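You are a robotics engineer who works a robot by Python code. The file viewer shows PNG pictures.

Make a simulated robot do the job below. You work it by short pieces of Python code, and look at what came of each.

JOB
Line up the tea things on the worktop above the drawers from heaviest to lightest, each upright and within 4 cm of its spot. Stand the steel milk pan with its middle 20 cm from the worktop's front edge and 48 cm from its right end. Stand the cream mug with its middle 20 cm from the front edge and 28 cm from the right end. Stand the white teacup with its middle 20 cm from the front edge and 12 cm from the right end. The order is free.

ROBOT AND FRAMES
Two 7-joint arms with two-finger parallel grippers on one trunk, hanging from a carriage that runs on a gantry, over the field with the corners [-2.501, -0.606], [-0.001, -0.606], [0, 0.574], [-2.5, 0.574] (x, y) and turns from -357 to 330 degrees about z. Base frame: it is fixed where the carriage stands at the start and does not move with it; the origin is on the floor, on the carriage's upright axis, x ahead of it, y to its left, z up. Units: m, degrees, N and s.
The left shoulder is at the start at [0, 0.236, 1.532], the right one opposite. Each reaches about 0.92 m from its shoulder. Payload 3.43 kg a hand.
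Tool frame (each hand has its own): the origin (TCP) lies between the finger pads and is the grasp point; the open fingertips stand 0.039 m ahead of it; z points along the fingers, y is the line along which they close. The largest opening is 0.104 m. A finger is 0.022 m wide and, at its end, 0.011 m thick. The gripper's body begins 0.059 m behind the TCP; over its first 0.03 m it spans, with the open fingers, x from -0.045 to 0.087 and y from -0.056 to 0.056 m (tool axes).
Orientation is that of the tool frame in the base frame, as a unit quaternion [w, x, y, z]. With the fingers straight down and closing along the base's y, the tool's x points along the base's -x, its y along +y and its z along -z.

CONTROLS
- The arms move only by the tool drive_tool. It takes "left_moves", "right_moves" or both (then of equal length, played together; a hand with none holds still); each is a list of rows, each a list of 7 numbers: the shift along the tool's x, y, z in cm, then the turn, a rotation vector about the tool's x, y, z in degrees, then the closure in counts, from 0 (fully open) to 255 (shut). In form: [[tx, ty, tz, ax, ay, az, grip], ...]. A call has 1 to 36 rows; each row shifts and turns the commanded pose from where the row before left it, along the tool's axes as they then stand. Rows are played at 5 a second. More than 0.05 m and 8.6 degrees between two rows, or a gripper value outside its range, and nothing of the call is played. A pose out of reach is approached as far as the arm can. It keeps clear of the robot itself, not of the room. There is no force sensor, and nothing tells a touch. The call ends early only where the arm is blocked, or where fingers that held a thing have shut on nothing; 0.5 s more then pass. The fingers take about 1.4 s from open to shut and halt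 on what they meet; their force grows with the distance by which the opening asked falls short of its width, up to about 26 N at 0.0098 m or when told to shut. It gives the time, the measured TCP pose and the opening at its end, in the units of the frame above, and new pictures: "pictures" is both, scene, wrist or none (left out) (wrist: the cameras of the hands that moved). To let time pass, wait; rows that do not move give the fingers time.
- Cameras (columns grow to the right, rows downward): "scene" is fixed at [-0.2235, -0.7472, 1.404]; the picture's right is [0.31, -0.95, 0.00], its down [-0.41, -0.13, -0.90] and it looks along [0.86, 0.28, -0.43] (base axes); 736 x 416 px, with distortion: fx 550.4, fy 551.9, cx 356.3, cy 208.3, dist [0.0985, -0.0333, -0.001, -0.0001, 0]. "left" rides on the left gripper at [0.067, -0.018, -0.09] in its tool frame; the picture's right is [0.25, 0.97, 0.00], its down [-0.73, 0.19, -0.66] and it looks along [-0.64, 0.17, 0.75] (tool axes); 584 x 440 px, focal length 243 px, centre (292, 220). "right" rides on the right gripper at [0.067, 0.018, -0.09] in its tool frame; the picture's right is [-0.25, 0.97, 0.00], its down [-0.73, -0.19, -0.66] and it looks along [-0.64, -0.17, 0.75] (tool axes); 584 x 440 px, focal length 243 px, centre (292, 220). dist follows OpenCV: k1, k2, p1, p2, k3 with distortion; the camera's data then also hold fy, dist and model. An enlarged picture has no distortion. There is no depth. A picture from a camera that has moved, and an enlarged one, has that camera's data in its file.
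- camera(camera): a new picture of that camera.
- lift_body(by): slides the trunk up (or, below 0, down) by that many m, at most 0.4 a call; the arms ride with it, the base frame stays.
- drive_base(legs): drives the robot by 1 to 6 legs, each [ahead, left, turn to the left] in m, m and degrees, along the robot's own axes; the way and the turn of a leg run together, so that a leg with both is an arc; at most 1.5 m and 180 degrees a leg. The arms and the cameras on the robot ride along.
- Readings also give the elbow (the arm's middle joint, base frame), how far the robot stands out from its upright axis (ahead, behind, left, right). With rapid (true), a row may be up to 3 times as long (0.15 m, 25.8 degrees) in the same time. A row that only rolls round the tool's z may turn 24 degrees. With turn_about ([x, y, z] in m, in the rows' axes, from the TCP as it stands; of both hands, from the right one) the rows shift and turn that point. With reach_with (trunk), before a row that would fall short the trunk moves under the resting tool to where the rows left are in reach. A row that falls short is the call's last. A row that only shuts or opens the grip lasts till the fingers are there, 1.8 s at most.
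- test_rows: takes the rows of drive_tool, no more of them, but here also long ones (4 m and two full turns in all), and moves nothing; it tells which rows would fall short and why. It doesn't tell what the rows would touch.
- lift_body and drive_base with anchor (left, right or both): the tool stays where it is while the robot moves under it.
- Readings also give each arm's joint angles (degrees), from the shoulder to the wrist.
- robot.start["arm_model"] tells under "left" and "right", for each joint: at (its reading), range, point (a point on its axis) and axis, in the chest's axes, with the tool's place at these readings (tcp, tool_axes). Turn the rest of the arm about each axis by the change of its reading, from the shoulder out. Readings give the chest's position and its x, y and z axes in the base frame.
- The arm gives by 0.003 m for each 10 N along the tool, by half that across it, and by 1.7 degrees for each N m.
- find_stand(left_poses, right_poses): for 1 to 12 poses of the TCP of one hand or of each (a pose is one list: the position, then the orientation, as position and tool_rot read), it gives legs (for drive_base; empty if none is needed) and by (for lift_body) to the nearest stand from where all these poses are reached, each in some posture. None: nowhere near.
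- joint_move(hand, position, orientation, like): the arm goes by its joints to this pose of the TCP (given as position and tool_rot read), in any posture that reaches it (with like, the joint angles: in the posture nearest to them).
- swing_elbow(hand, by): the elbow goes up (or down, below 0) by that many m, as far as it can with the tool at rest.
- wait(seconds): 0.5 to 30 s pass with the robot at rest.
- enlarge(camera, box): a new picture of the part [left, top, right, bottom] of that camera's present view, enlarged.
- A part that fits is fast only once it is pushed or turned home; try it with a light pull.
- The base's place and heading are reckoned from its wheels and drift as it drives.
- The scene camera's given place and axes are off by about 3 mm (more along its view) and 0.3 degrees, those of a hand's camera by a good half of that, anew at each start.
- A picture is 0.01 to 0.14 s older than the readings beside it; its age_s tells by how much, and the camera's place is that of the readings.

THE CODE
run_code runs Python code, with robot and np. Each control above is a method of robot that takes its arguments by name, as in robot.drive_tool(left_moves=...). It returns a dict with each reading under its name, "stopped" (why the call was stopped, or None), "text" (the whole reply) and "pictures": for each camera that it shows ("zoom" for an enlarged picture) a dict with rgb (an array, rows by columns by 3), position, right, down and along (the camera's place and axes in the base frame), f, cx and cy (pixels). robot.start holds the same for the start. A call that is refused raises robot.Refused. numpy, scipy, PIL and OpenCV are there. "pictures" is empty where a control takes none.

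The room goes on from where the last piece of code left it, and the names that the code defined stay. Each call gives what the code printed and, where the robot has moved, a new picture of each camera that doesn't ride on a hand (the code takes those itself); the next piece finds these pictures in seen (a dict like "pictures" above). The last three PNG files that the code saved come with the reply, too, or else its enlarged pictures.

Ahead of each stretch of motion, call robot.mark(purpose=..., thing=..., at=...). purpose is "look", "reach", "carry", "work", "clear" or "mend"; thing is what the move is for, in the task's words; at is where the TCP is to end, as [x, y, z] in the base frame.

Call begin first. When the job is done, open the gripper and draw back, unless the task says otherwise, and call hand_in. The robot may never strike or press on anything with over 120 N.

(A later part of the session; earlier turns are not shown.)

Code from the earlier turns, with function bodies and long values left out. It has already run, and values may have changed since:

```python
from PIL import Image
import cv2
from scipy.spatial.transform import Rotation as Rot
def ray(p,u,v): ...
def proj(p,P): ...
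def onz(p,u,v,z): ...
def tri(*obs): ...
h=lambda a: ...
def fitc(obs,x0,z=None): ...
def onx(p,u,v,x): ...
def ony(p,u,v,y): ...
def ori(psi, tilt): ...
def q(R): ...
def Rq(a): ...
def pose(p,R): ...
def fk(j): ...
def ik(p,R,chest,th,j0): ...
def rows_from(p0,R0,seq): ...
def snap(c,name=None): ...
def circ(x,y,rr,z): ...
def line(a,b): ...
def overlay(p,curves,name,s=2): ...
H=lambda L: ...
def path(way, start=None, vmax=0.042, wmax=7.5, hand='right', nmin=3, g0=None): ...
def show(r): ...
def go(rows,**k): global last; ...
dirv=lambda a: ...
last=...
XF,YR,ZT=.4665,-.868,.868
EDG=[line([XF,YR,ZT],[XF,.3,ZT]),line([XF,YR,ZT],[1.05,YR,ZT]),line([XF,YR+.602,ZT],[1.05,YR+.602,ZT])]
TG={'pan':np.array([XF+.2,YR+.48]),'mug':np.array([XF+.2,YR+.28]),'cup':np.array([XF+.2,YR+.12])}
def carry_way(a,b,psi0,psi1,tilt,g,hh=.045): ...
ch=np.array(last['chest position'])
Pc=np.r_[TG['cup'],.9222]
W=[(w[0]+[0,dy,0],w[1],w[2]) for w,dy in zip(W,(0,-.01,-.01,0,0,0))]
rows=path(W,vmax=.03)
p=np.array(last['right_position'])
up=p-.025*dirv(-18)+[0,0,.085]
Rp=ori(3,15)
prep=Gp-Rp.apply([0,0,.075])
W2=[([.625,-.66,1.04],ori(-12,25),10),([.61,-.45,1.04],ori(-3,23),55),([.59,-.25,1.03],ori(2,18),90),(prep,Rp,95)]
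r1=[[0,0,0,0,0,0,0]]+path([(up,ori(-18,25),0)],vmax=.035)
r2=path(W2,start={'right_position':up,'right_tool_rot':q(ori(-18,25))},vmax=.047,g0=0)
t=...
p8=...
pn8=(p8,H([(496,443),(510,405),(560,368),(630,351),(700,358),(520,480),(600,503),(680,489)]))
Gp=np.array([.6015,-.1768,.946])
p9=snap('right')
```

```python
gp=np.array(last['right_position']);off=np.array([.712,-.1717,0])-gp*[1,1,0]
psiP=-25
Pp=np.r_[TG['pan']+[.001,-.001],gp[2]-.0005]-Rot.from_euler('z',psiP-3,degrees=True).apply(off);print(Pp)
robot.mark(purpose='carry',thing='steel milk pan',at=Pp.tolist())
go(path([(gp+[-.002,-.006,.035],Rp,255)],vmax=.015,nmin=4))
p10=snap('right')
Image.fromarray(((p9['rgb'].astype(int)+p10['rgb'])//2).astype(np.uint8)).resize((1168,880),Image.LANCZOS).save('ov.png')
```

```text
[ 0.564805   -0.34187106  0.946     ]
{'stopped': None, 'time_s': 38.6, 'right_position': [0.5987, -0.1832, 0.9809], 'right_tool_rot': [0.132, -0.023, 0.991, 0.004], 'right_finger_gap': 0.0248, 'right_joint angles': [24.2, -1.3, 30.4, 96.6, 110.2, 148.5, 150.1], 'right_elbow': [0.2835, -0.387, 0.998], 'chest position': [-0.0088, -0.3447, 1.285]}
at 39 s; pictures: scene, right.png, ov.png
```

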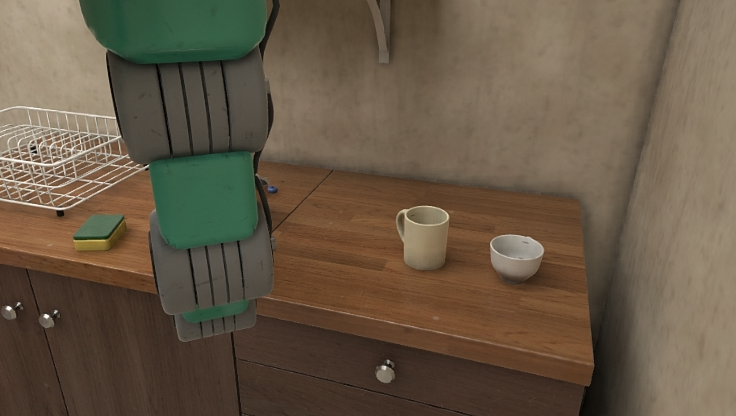

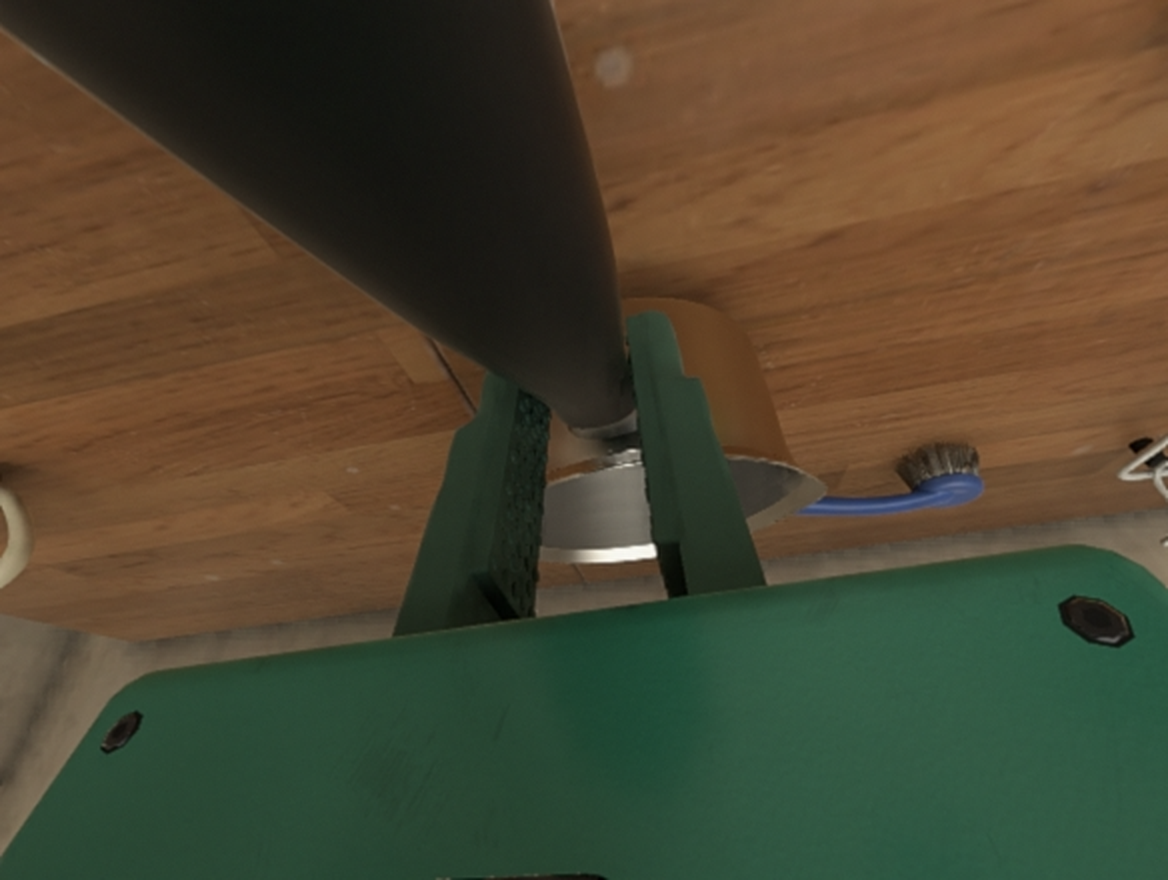

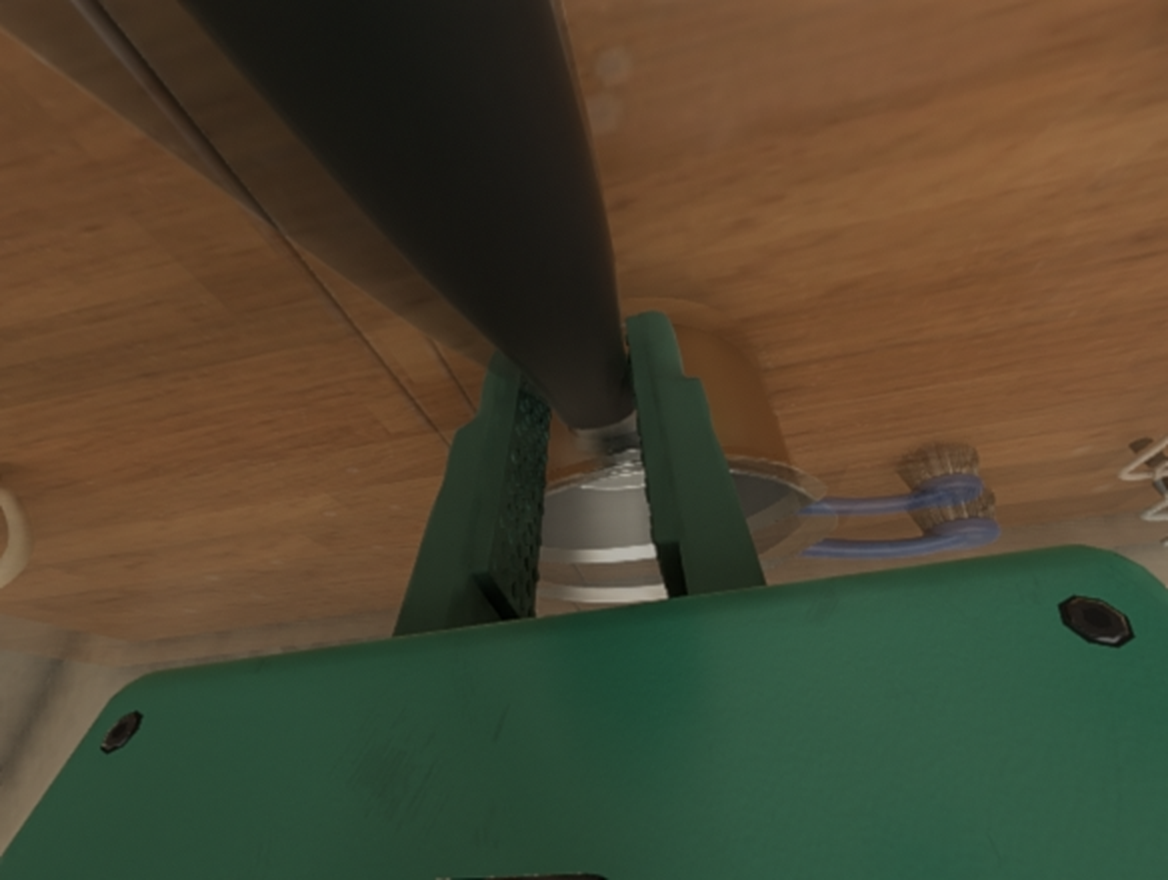

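```python
r9=H([(546,490),(580,481),(625,473),(730,468),(780,477),(540,597),(600,603),(665,599)])
r10=H([(546,481),(580,472),(625,461),(728,455),(780,461),(541,560),(600,563),(657,557)])
f9=fitc([(p9,r9)],[.712,-.1717,.07],.9407);print(f9)
T9=(gp,Rq([0.131,-0.026,0.991,0.002]));T10=(np.array(last['right_position']),Rq(last['right_tool_rot']))
def moved(C,ang,T=T10,piv=np.array([.598,-.178,.929])):
    ax=dirv(93);C=Rot.from_rotvec(ax*np.radians(ang)).apply(C-piv)+piv
    return T[1].apply(T9[1].inv().apply(C-T9[0]))+T[0]
rim=circ(.712,-.1717,.0704,.9407);bot=circ(.712,-.1717,.061,ZT)
uv=proj(p9,rim).astype(np.float32).reshape(-1,1,2);print('before',np.round([cv2.pointPolygonTest(uv,x,True) for x in r9],1))
for a in range(4,14):
    uv=proj(p10,moved(rim,a)).astype(np.float32).reshape(-1,1,2)
    print(a,np.round([cv2.pointPolygonTest(uv,x,True) for x in r10],1),round(moved(bot,a)[:,2].min()-ZT,4),T10[1].inv().apply(moved(np.array([[.50,-.183,.971]]),a)-T10[0]).round(3))
overlay(p10,[moved(rim,7),moved(bot,7)],'ov')
p11=snap('right');pl=snap('left')
```

```text
(array([ 0.7129, -0.1718,  0.072 ]), np.float64(3.05))
before [-1.4 -0.5  0.1 -0.6 -1.2 -0.6 -0.6 -0.8]
4 [-1.9 -1.  -1.6 -1.7 -3.   7.2  7.9  8.7] 0.0227 [[ 0.085  0.    -0.055]]
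5 [-1.  -0.1 -0.7 -0.6 -1.8  4.8  5.2  5.9] 0.0197 [[ 0.083  0.    -0.057]]
6 [-0.   0.9  0.3  0.6 -0.6  2.4  2.5  3.1] 0.0168 [[ 0.082  0.    -0.058]]
7 [ 0.9  1.8  1.2  1.7  0.7 -0.  -0.2  0.3] 0.0139 [[ 0.081  0.    -0.059]]
8 [ 1.9  2.8  2.2  2.8  1.9 -2.4 -2.8 -2.5] 0.011 [[ 0.08  0.   -0.06]]
9 [ 2.9  3.8  3.2  4.   3.1 -4.8 -5.5 -5.3] 0.0081 [[ 0.078  0.    -0.062]]
10 [ 3.9  4.7  4.2  5.1  4.4 -7.2 -8.1 -8. ] 0.0053 [[ 0.077  0.    -0.063]]
11 [  4.9   5.7   5.1   6.3   5.7  -9.5 -10.8 -10.8] 0.0024 [[ 0.075  0.    -0.064]]
12 [  5.9   6.7   6.1   7.5   6.9 -11.9 -13.4 -13.5] -0.0003 [[ 0.074  0.    -0.065]]
13 [  7.    7.7   7.1   8.7   8.2 -14.2 -16.  -16.2] -0.0031 [[ 0.073  0.    -0.067]]
at 39 s; pictures: ov.png, right.png, left.png
```

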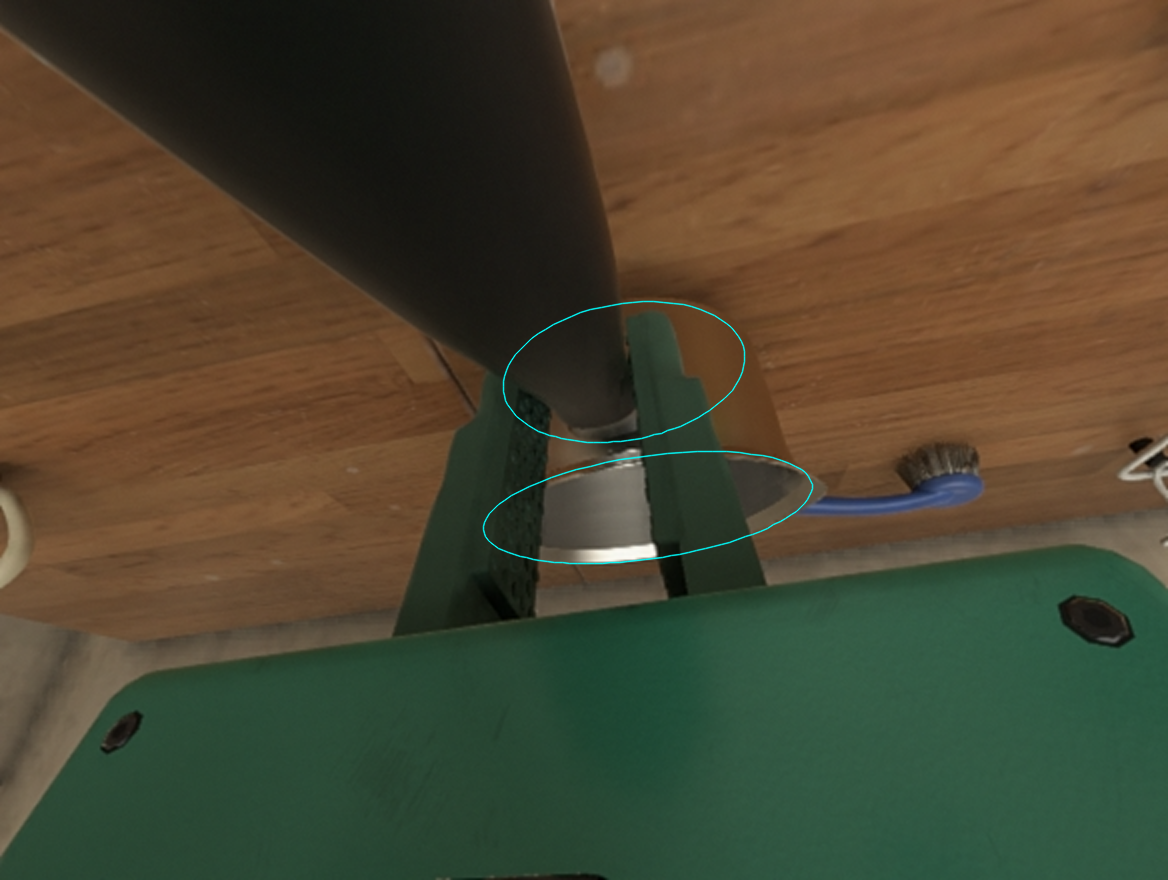

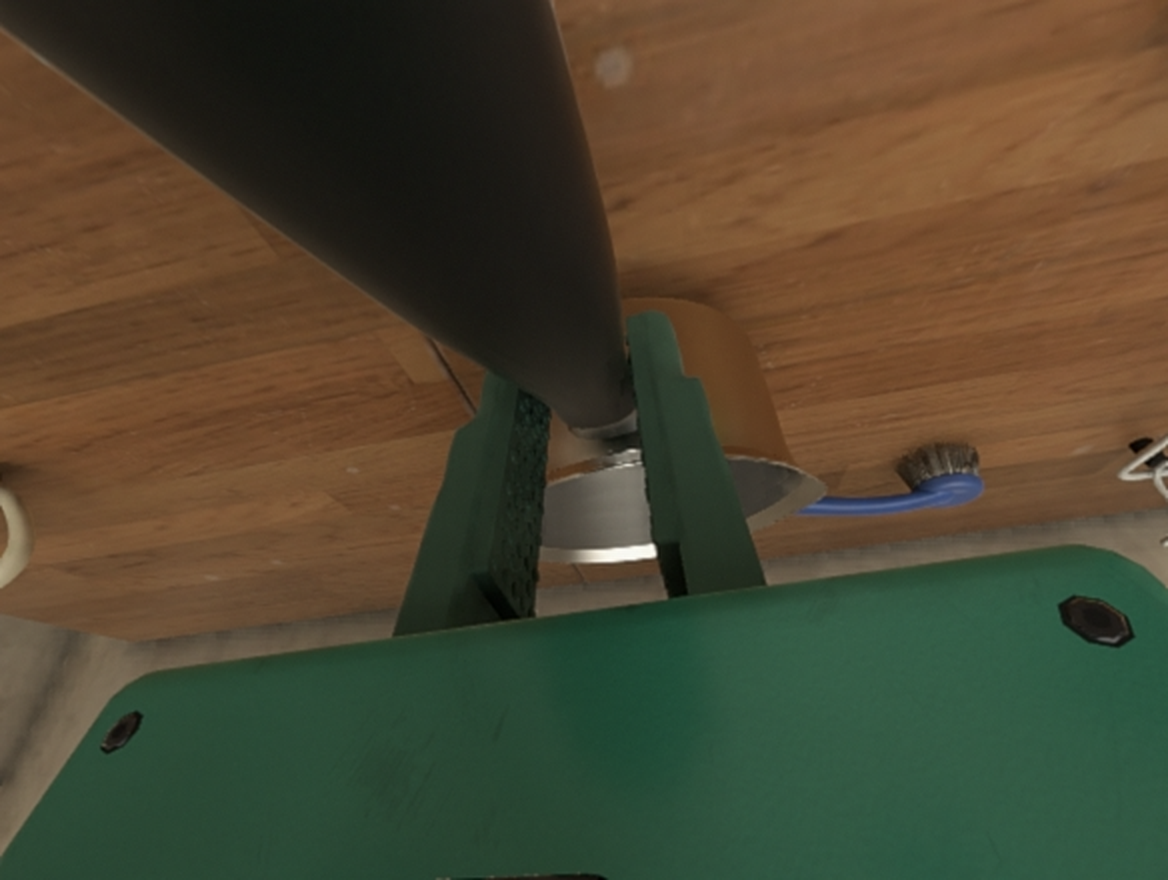

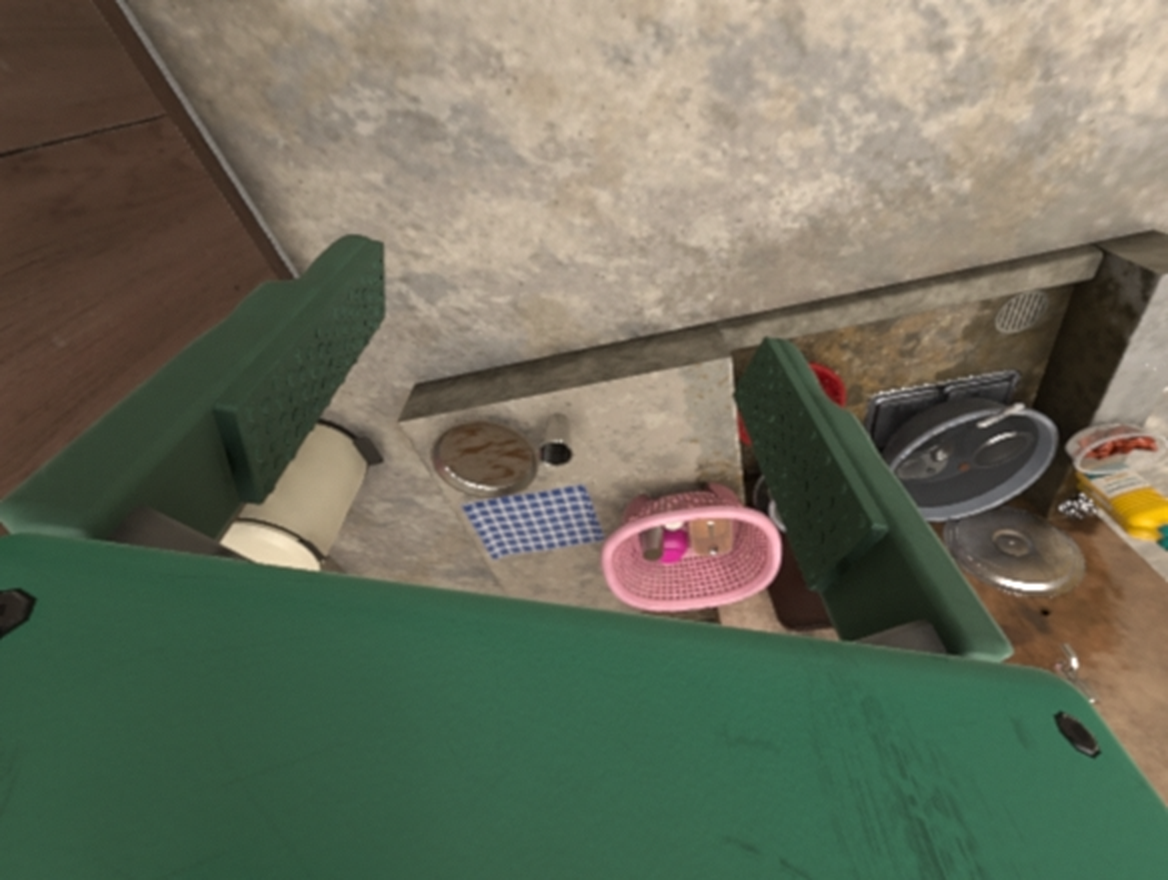

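```python
piv=np.array([.598,-.178,.929]);pivT=T9[1].inv().apply(piv-T9[0]);offp=np.array([.712,-.1717,0])-piv*[1,1,0]
def pan_pose(c,psi,tilt,dz):
    R=ori(psi,tilt);pv=np.r_[c,.929+dz]-Rot.from_euler('z',psi-3,degrees=True).apply(offp)
    return pv-R.apply(pivT),R,255
cT=TG['pan']+[.001,-.001];c0=np.array([.711,-.177])
for psiP in(-28,-24,-20,-15):
    W=[pan_pose(c0+(cT-c0)*f,3+(psiP-3)*f,tl,dz) for f,tl,dz in((.3,19,.036),(.8,20,.033),(.99,20,.018),(1,20,.005),(1,20,-.001))]
    rows=path(W,vmax=.022,wmax=4.5)
    Pp=W[-1][0];Rr=W[-1][1]
    t=robot.test_rows(right_moves=rows+[[0,0,-4,0,0,0,100],[0,0,-4,0,0,0,100]])['text'];print(psiP,len(rows),t,ik(Pp,Rr,ch,62.1,np.array(last['right_joint angles']))[0])
    if t.startswith('every'): break
if t.startswith('every'):
    robot.mark(purpose='carry',thing='steel milk pan',at=Pp.tolist())
    go(rows);print(Pp)
    p12=snap('right')
    overlay(p12,[circ(*TG['pan'],.0704,.9407),circ(*TG['pan'],.063,ZT+.002)]+EDG,'ov')
    z=robot.enlarge(camera='scene',box=[220,180,420,310])['pictures']['zoom']
    overlay(z,[circ(*TG['pan'],.0704,.9407),circ(*TG['pan'],.064,ZT+.002)],'z')
```

```text
-28 13 every row is in reach [ 35. -19.  24. 117. 107. 142. 172.]
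{'stopped': None, 'time_s': 41.7, 'right_position': [0.567, -0.3362, 0.9464], 'right_tool_rot': [0.175, 0.238, 0.954, -0.044], 'right_finger_gap': 0.0248, 'right_joint angles': [34.9, -17.9, 23.0, 118.2, 106.3, 142.3, 171.3], 'right_elbow': [0.2034, -0.4544, 0.9743], 'chest position': [-0.0087, -0.3448, 1.285]}
[ 0.56605374 -0.33589474  0.94553573]
at 42 s; pictures: scene, right.png, ov.png, z.png
```

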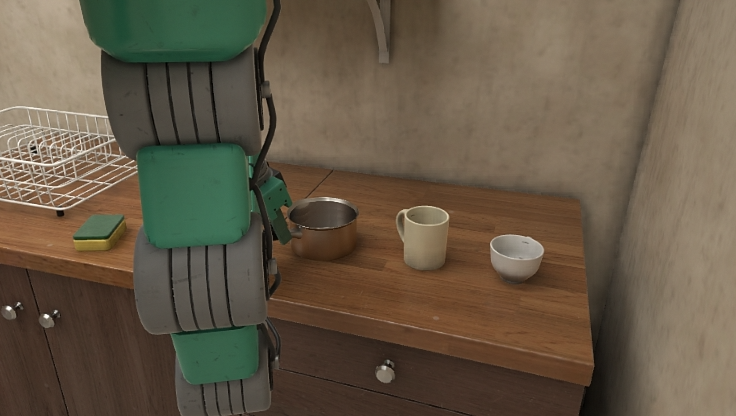

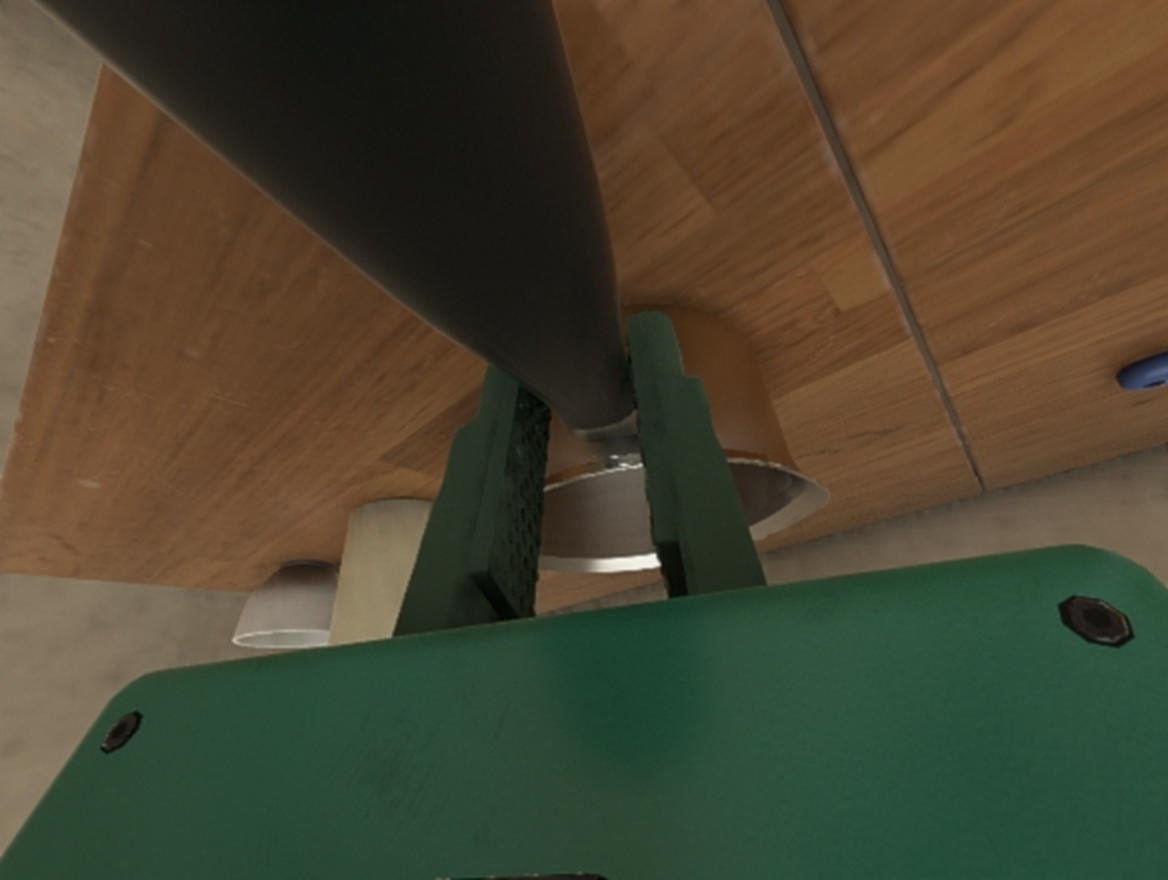

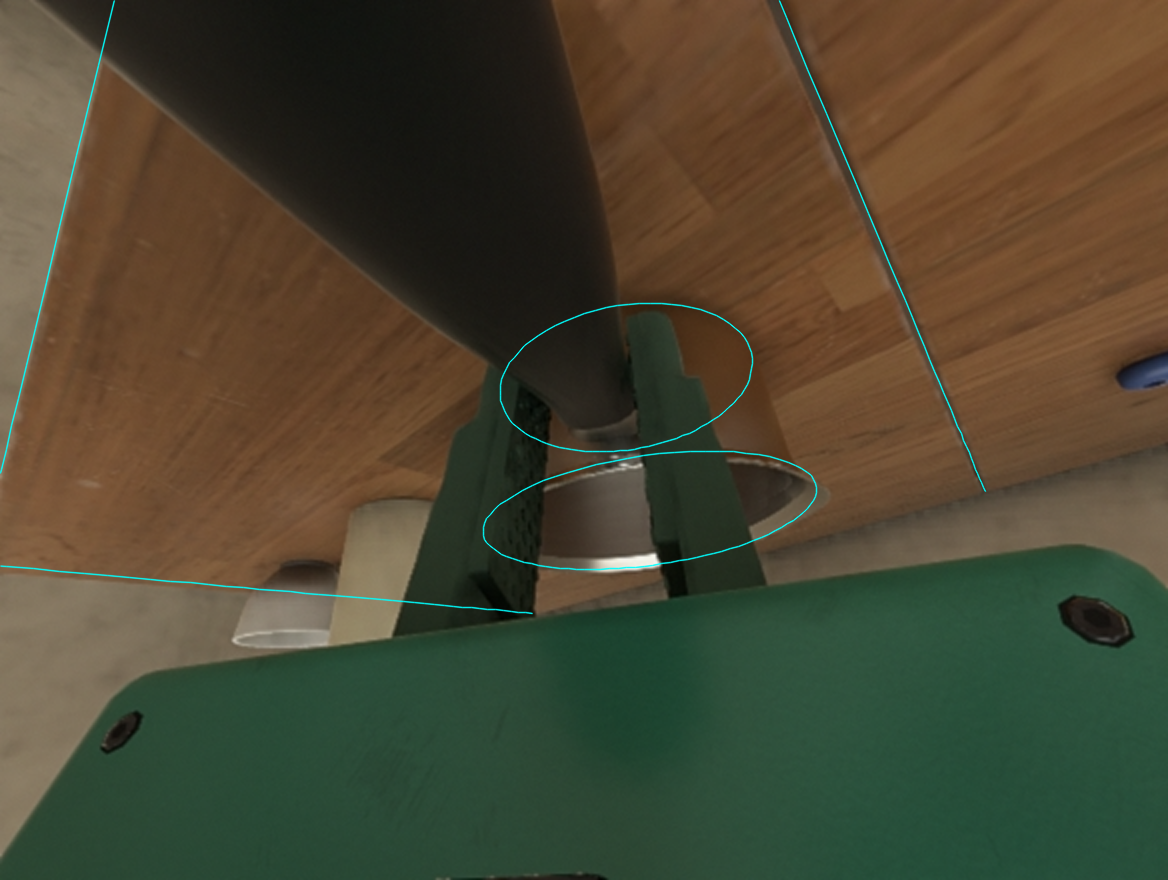

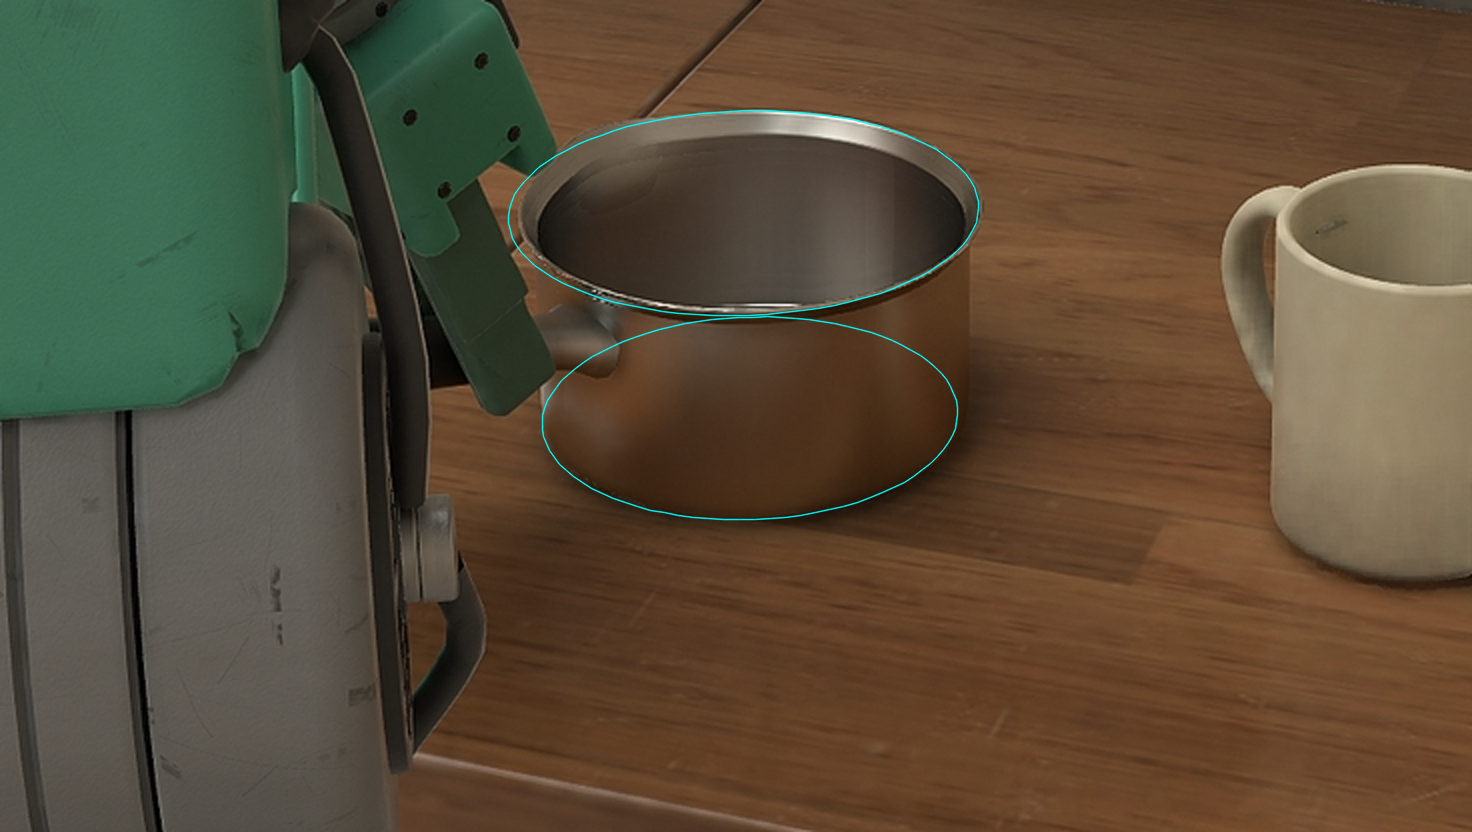

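```python
p=np.array(last['right_position'])
robot.mark(purpose='clear',thing='steel milk pan',at=(p+[0,0,.22]).tolist())
go([[0,0,0,0,0,0,0]])
if last['right_finger_gap']>.09:
    last=robot.lift_body(by=.22);show(last)
p13=snap('right')
overlay(p13,EDG+[circ(*TG['pan'],.0704,.9407),circ(*TG['mug'],.0405,.9644),circ(*TG['cup'],.0448,.929)],'ov')
zf=robot.enlarge(camera='scene',box=[200,160,620,400])['pictures']['zoom']
Image.fromarray(zf['rgb']).resize((1472,832),Image.LANCZOS).save('z.png')
```

```text
{'stopped': None, 'time_s': 43.2, 'right_position': [0.5675, -0.3363, 0.9461], 'right_tool_rot': [0.168, 0.237, 0.956, -0.045], 'right_finger_gap': 0.1038, 'right_joint angles': [35.3, -17.7, 23.3, 117.6, 106.0, 143.2, 170.3], 'right_elbow': [0.2023, -0.4518, 0.9737], 'chest position': [-0.0087, -0.3447, 1.285]}
{'stopped': None, 'time_s': 46.2, 'right_position': [0.5676, -0.3367, 1.1653], 'right_tool_rot': [0.168, 0.237, 0.956, -0.045], 'right_finger_gap': 0.1038, 'right_joint angles': [35.2, -19.5, 26.5, 115.8, 106.4, 142.7, 171.0], 'right_elbow': [0.2022, -0.4566, 1.1932], 'chest position': [-0.0083, -0.3449, 1.5024]}
at 46 s; pictures: scene, right.png, ov.png, z.png
```

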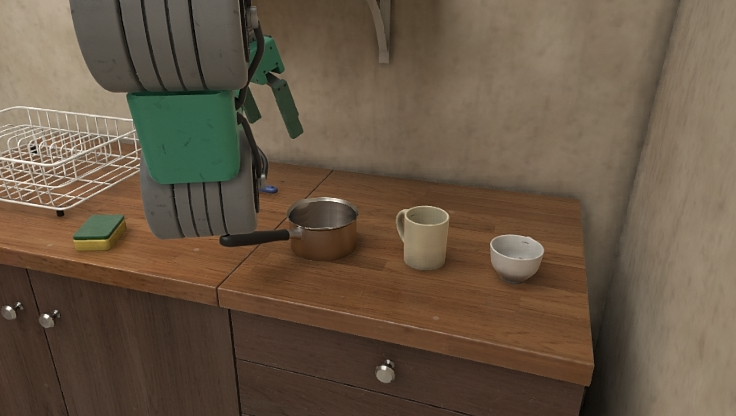

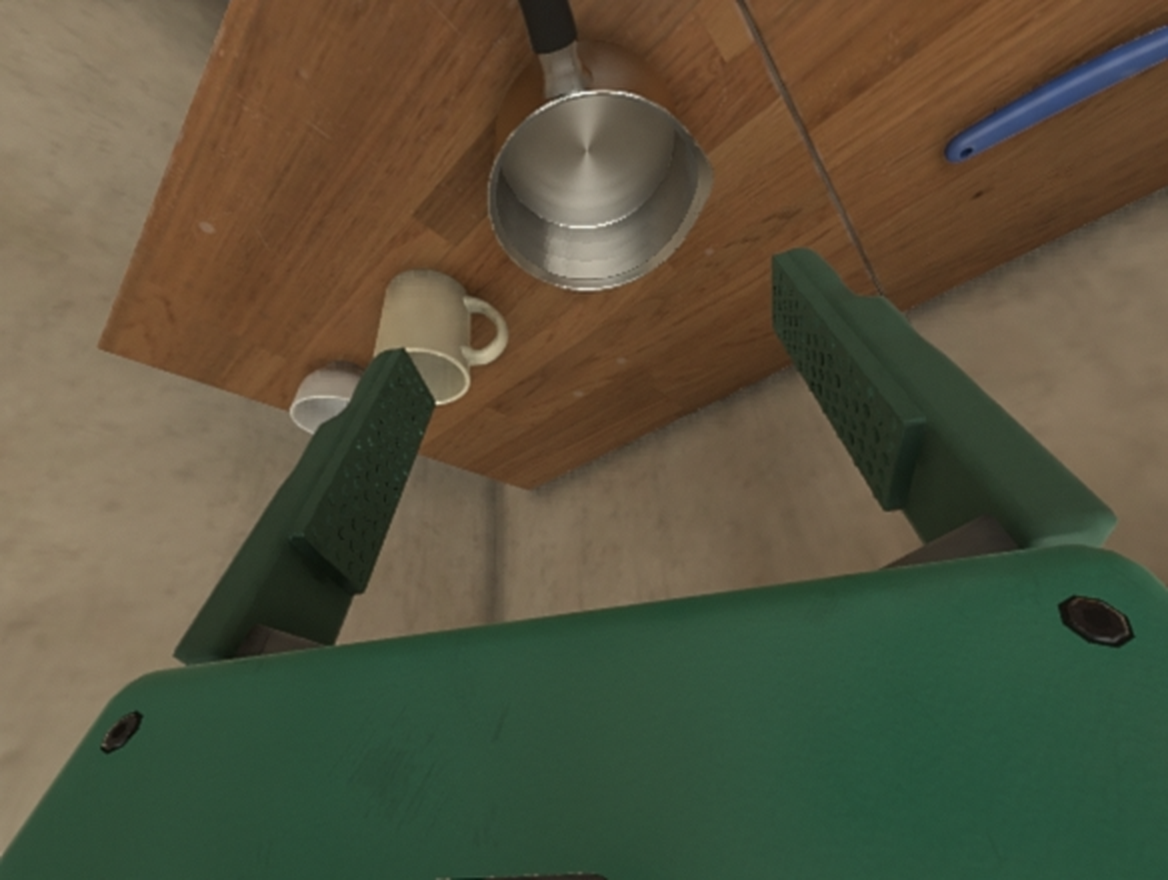

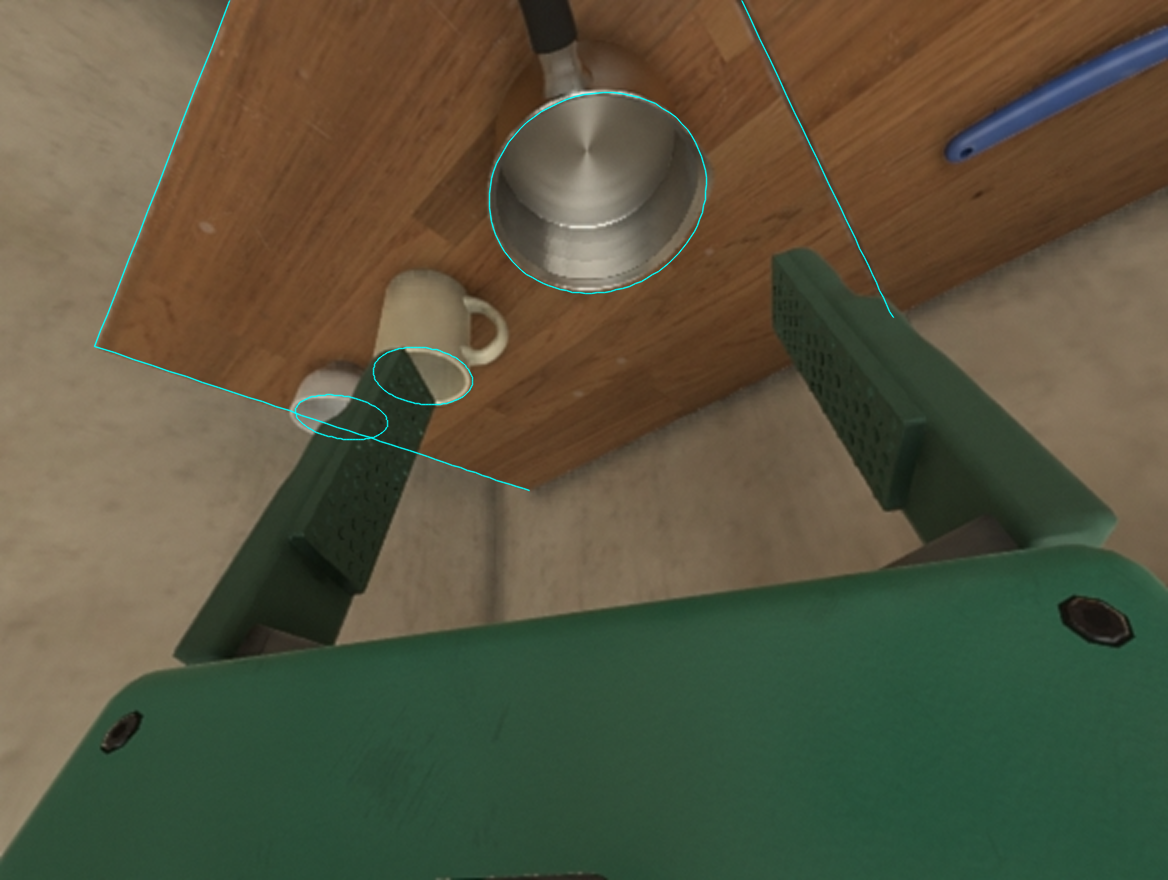

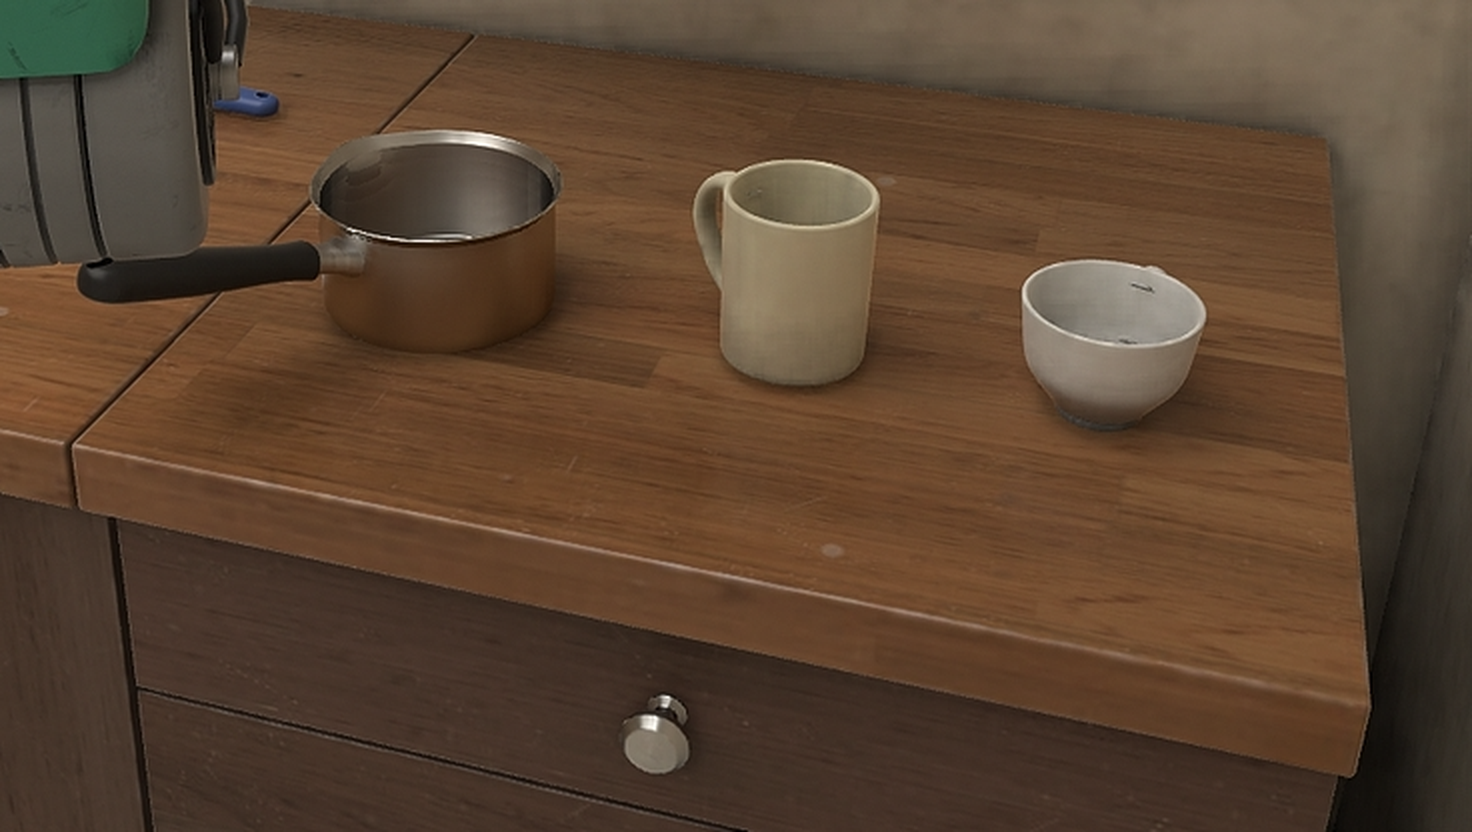

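```python
A=onz(zf,1369/2,706/2,ZT);B=onz(zf,75/2,446/2,ZT)
ey=(B-A)[:2]/np.linalg.norm((B-A)[:2]);ex=np.array([ey[1],-ey[0]])
for n,pts,z,rr in(('pan',[(310,190),(563,181),(440,130),(430,244),(350,229),(520,226),(520,142)],.9407,.07),('mug',[(724,190),(879,197),(800,159),(803,231),(750,220),(860,221)],.9644,.04),('cup',[(1022,292),(1206,315),(1100,260),(1125,348),(1055,330),(1180,340)],.928,.045)):
    c,e=fitc([(zf,H(pts))],[*TG[n],rr],z);d=c[:2]-A[:2];print(n,'from front %.1f cm, from right end %.1f cm'%(d@ex*100,d@ey*100),c,e)
```

```text
pan from front 19.6 cm, from right end 48.4 cm [ 0.6659 -0.3906  0.0698] 1.01
mug from front 19.8 cm, from right end 28.2 cm [ 0.6662 -0.5922  0.0403] 1.16
cup from front 20.0 cm, from right end 12.2 cm [ 0.6673 -0.7524  0.0446] 0.57
at 46 s; pictures: none, as the robot has not moved
```

Request:
hand_in()

```text
Handed in.
```

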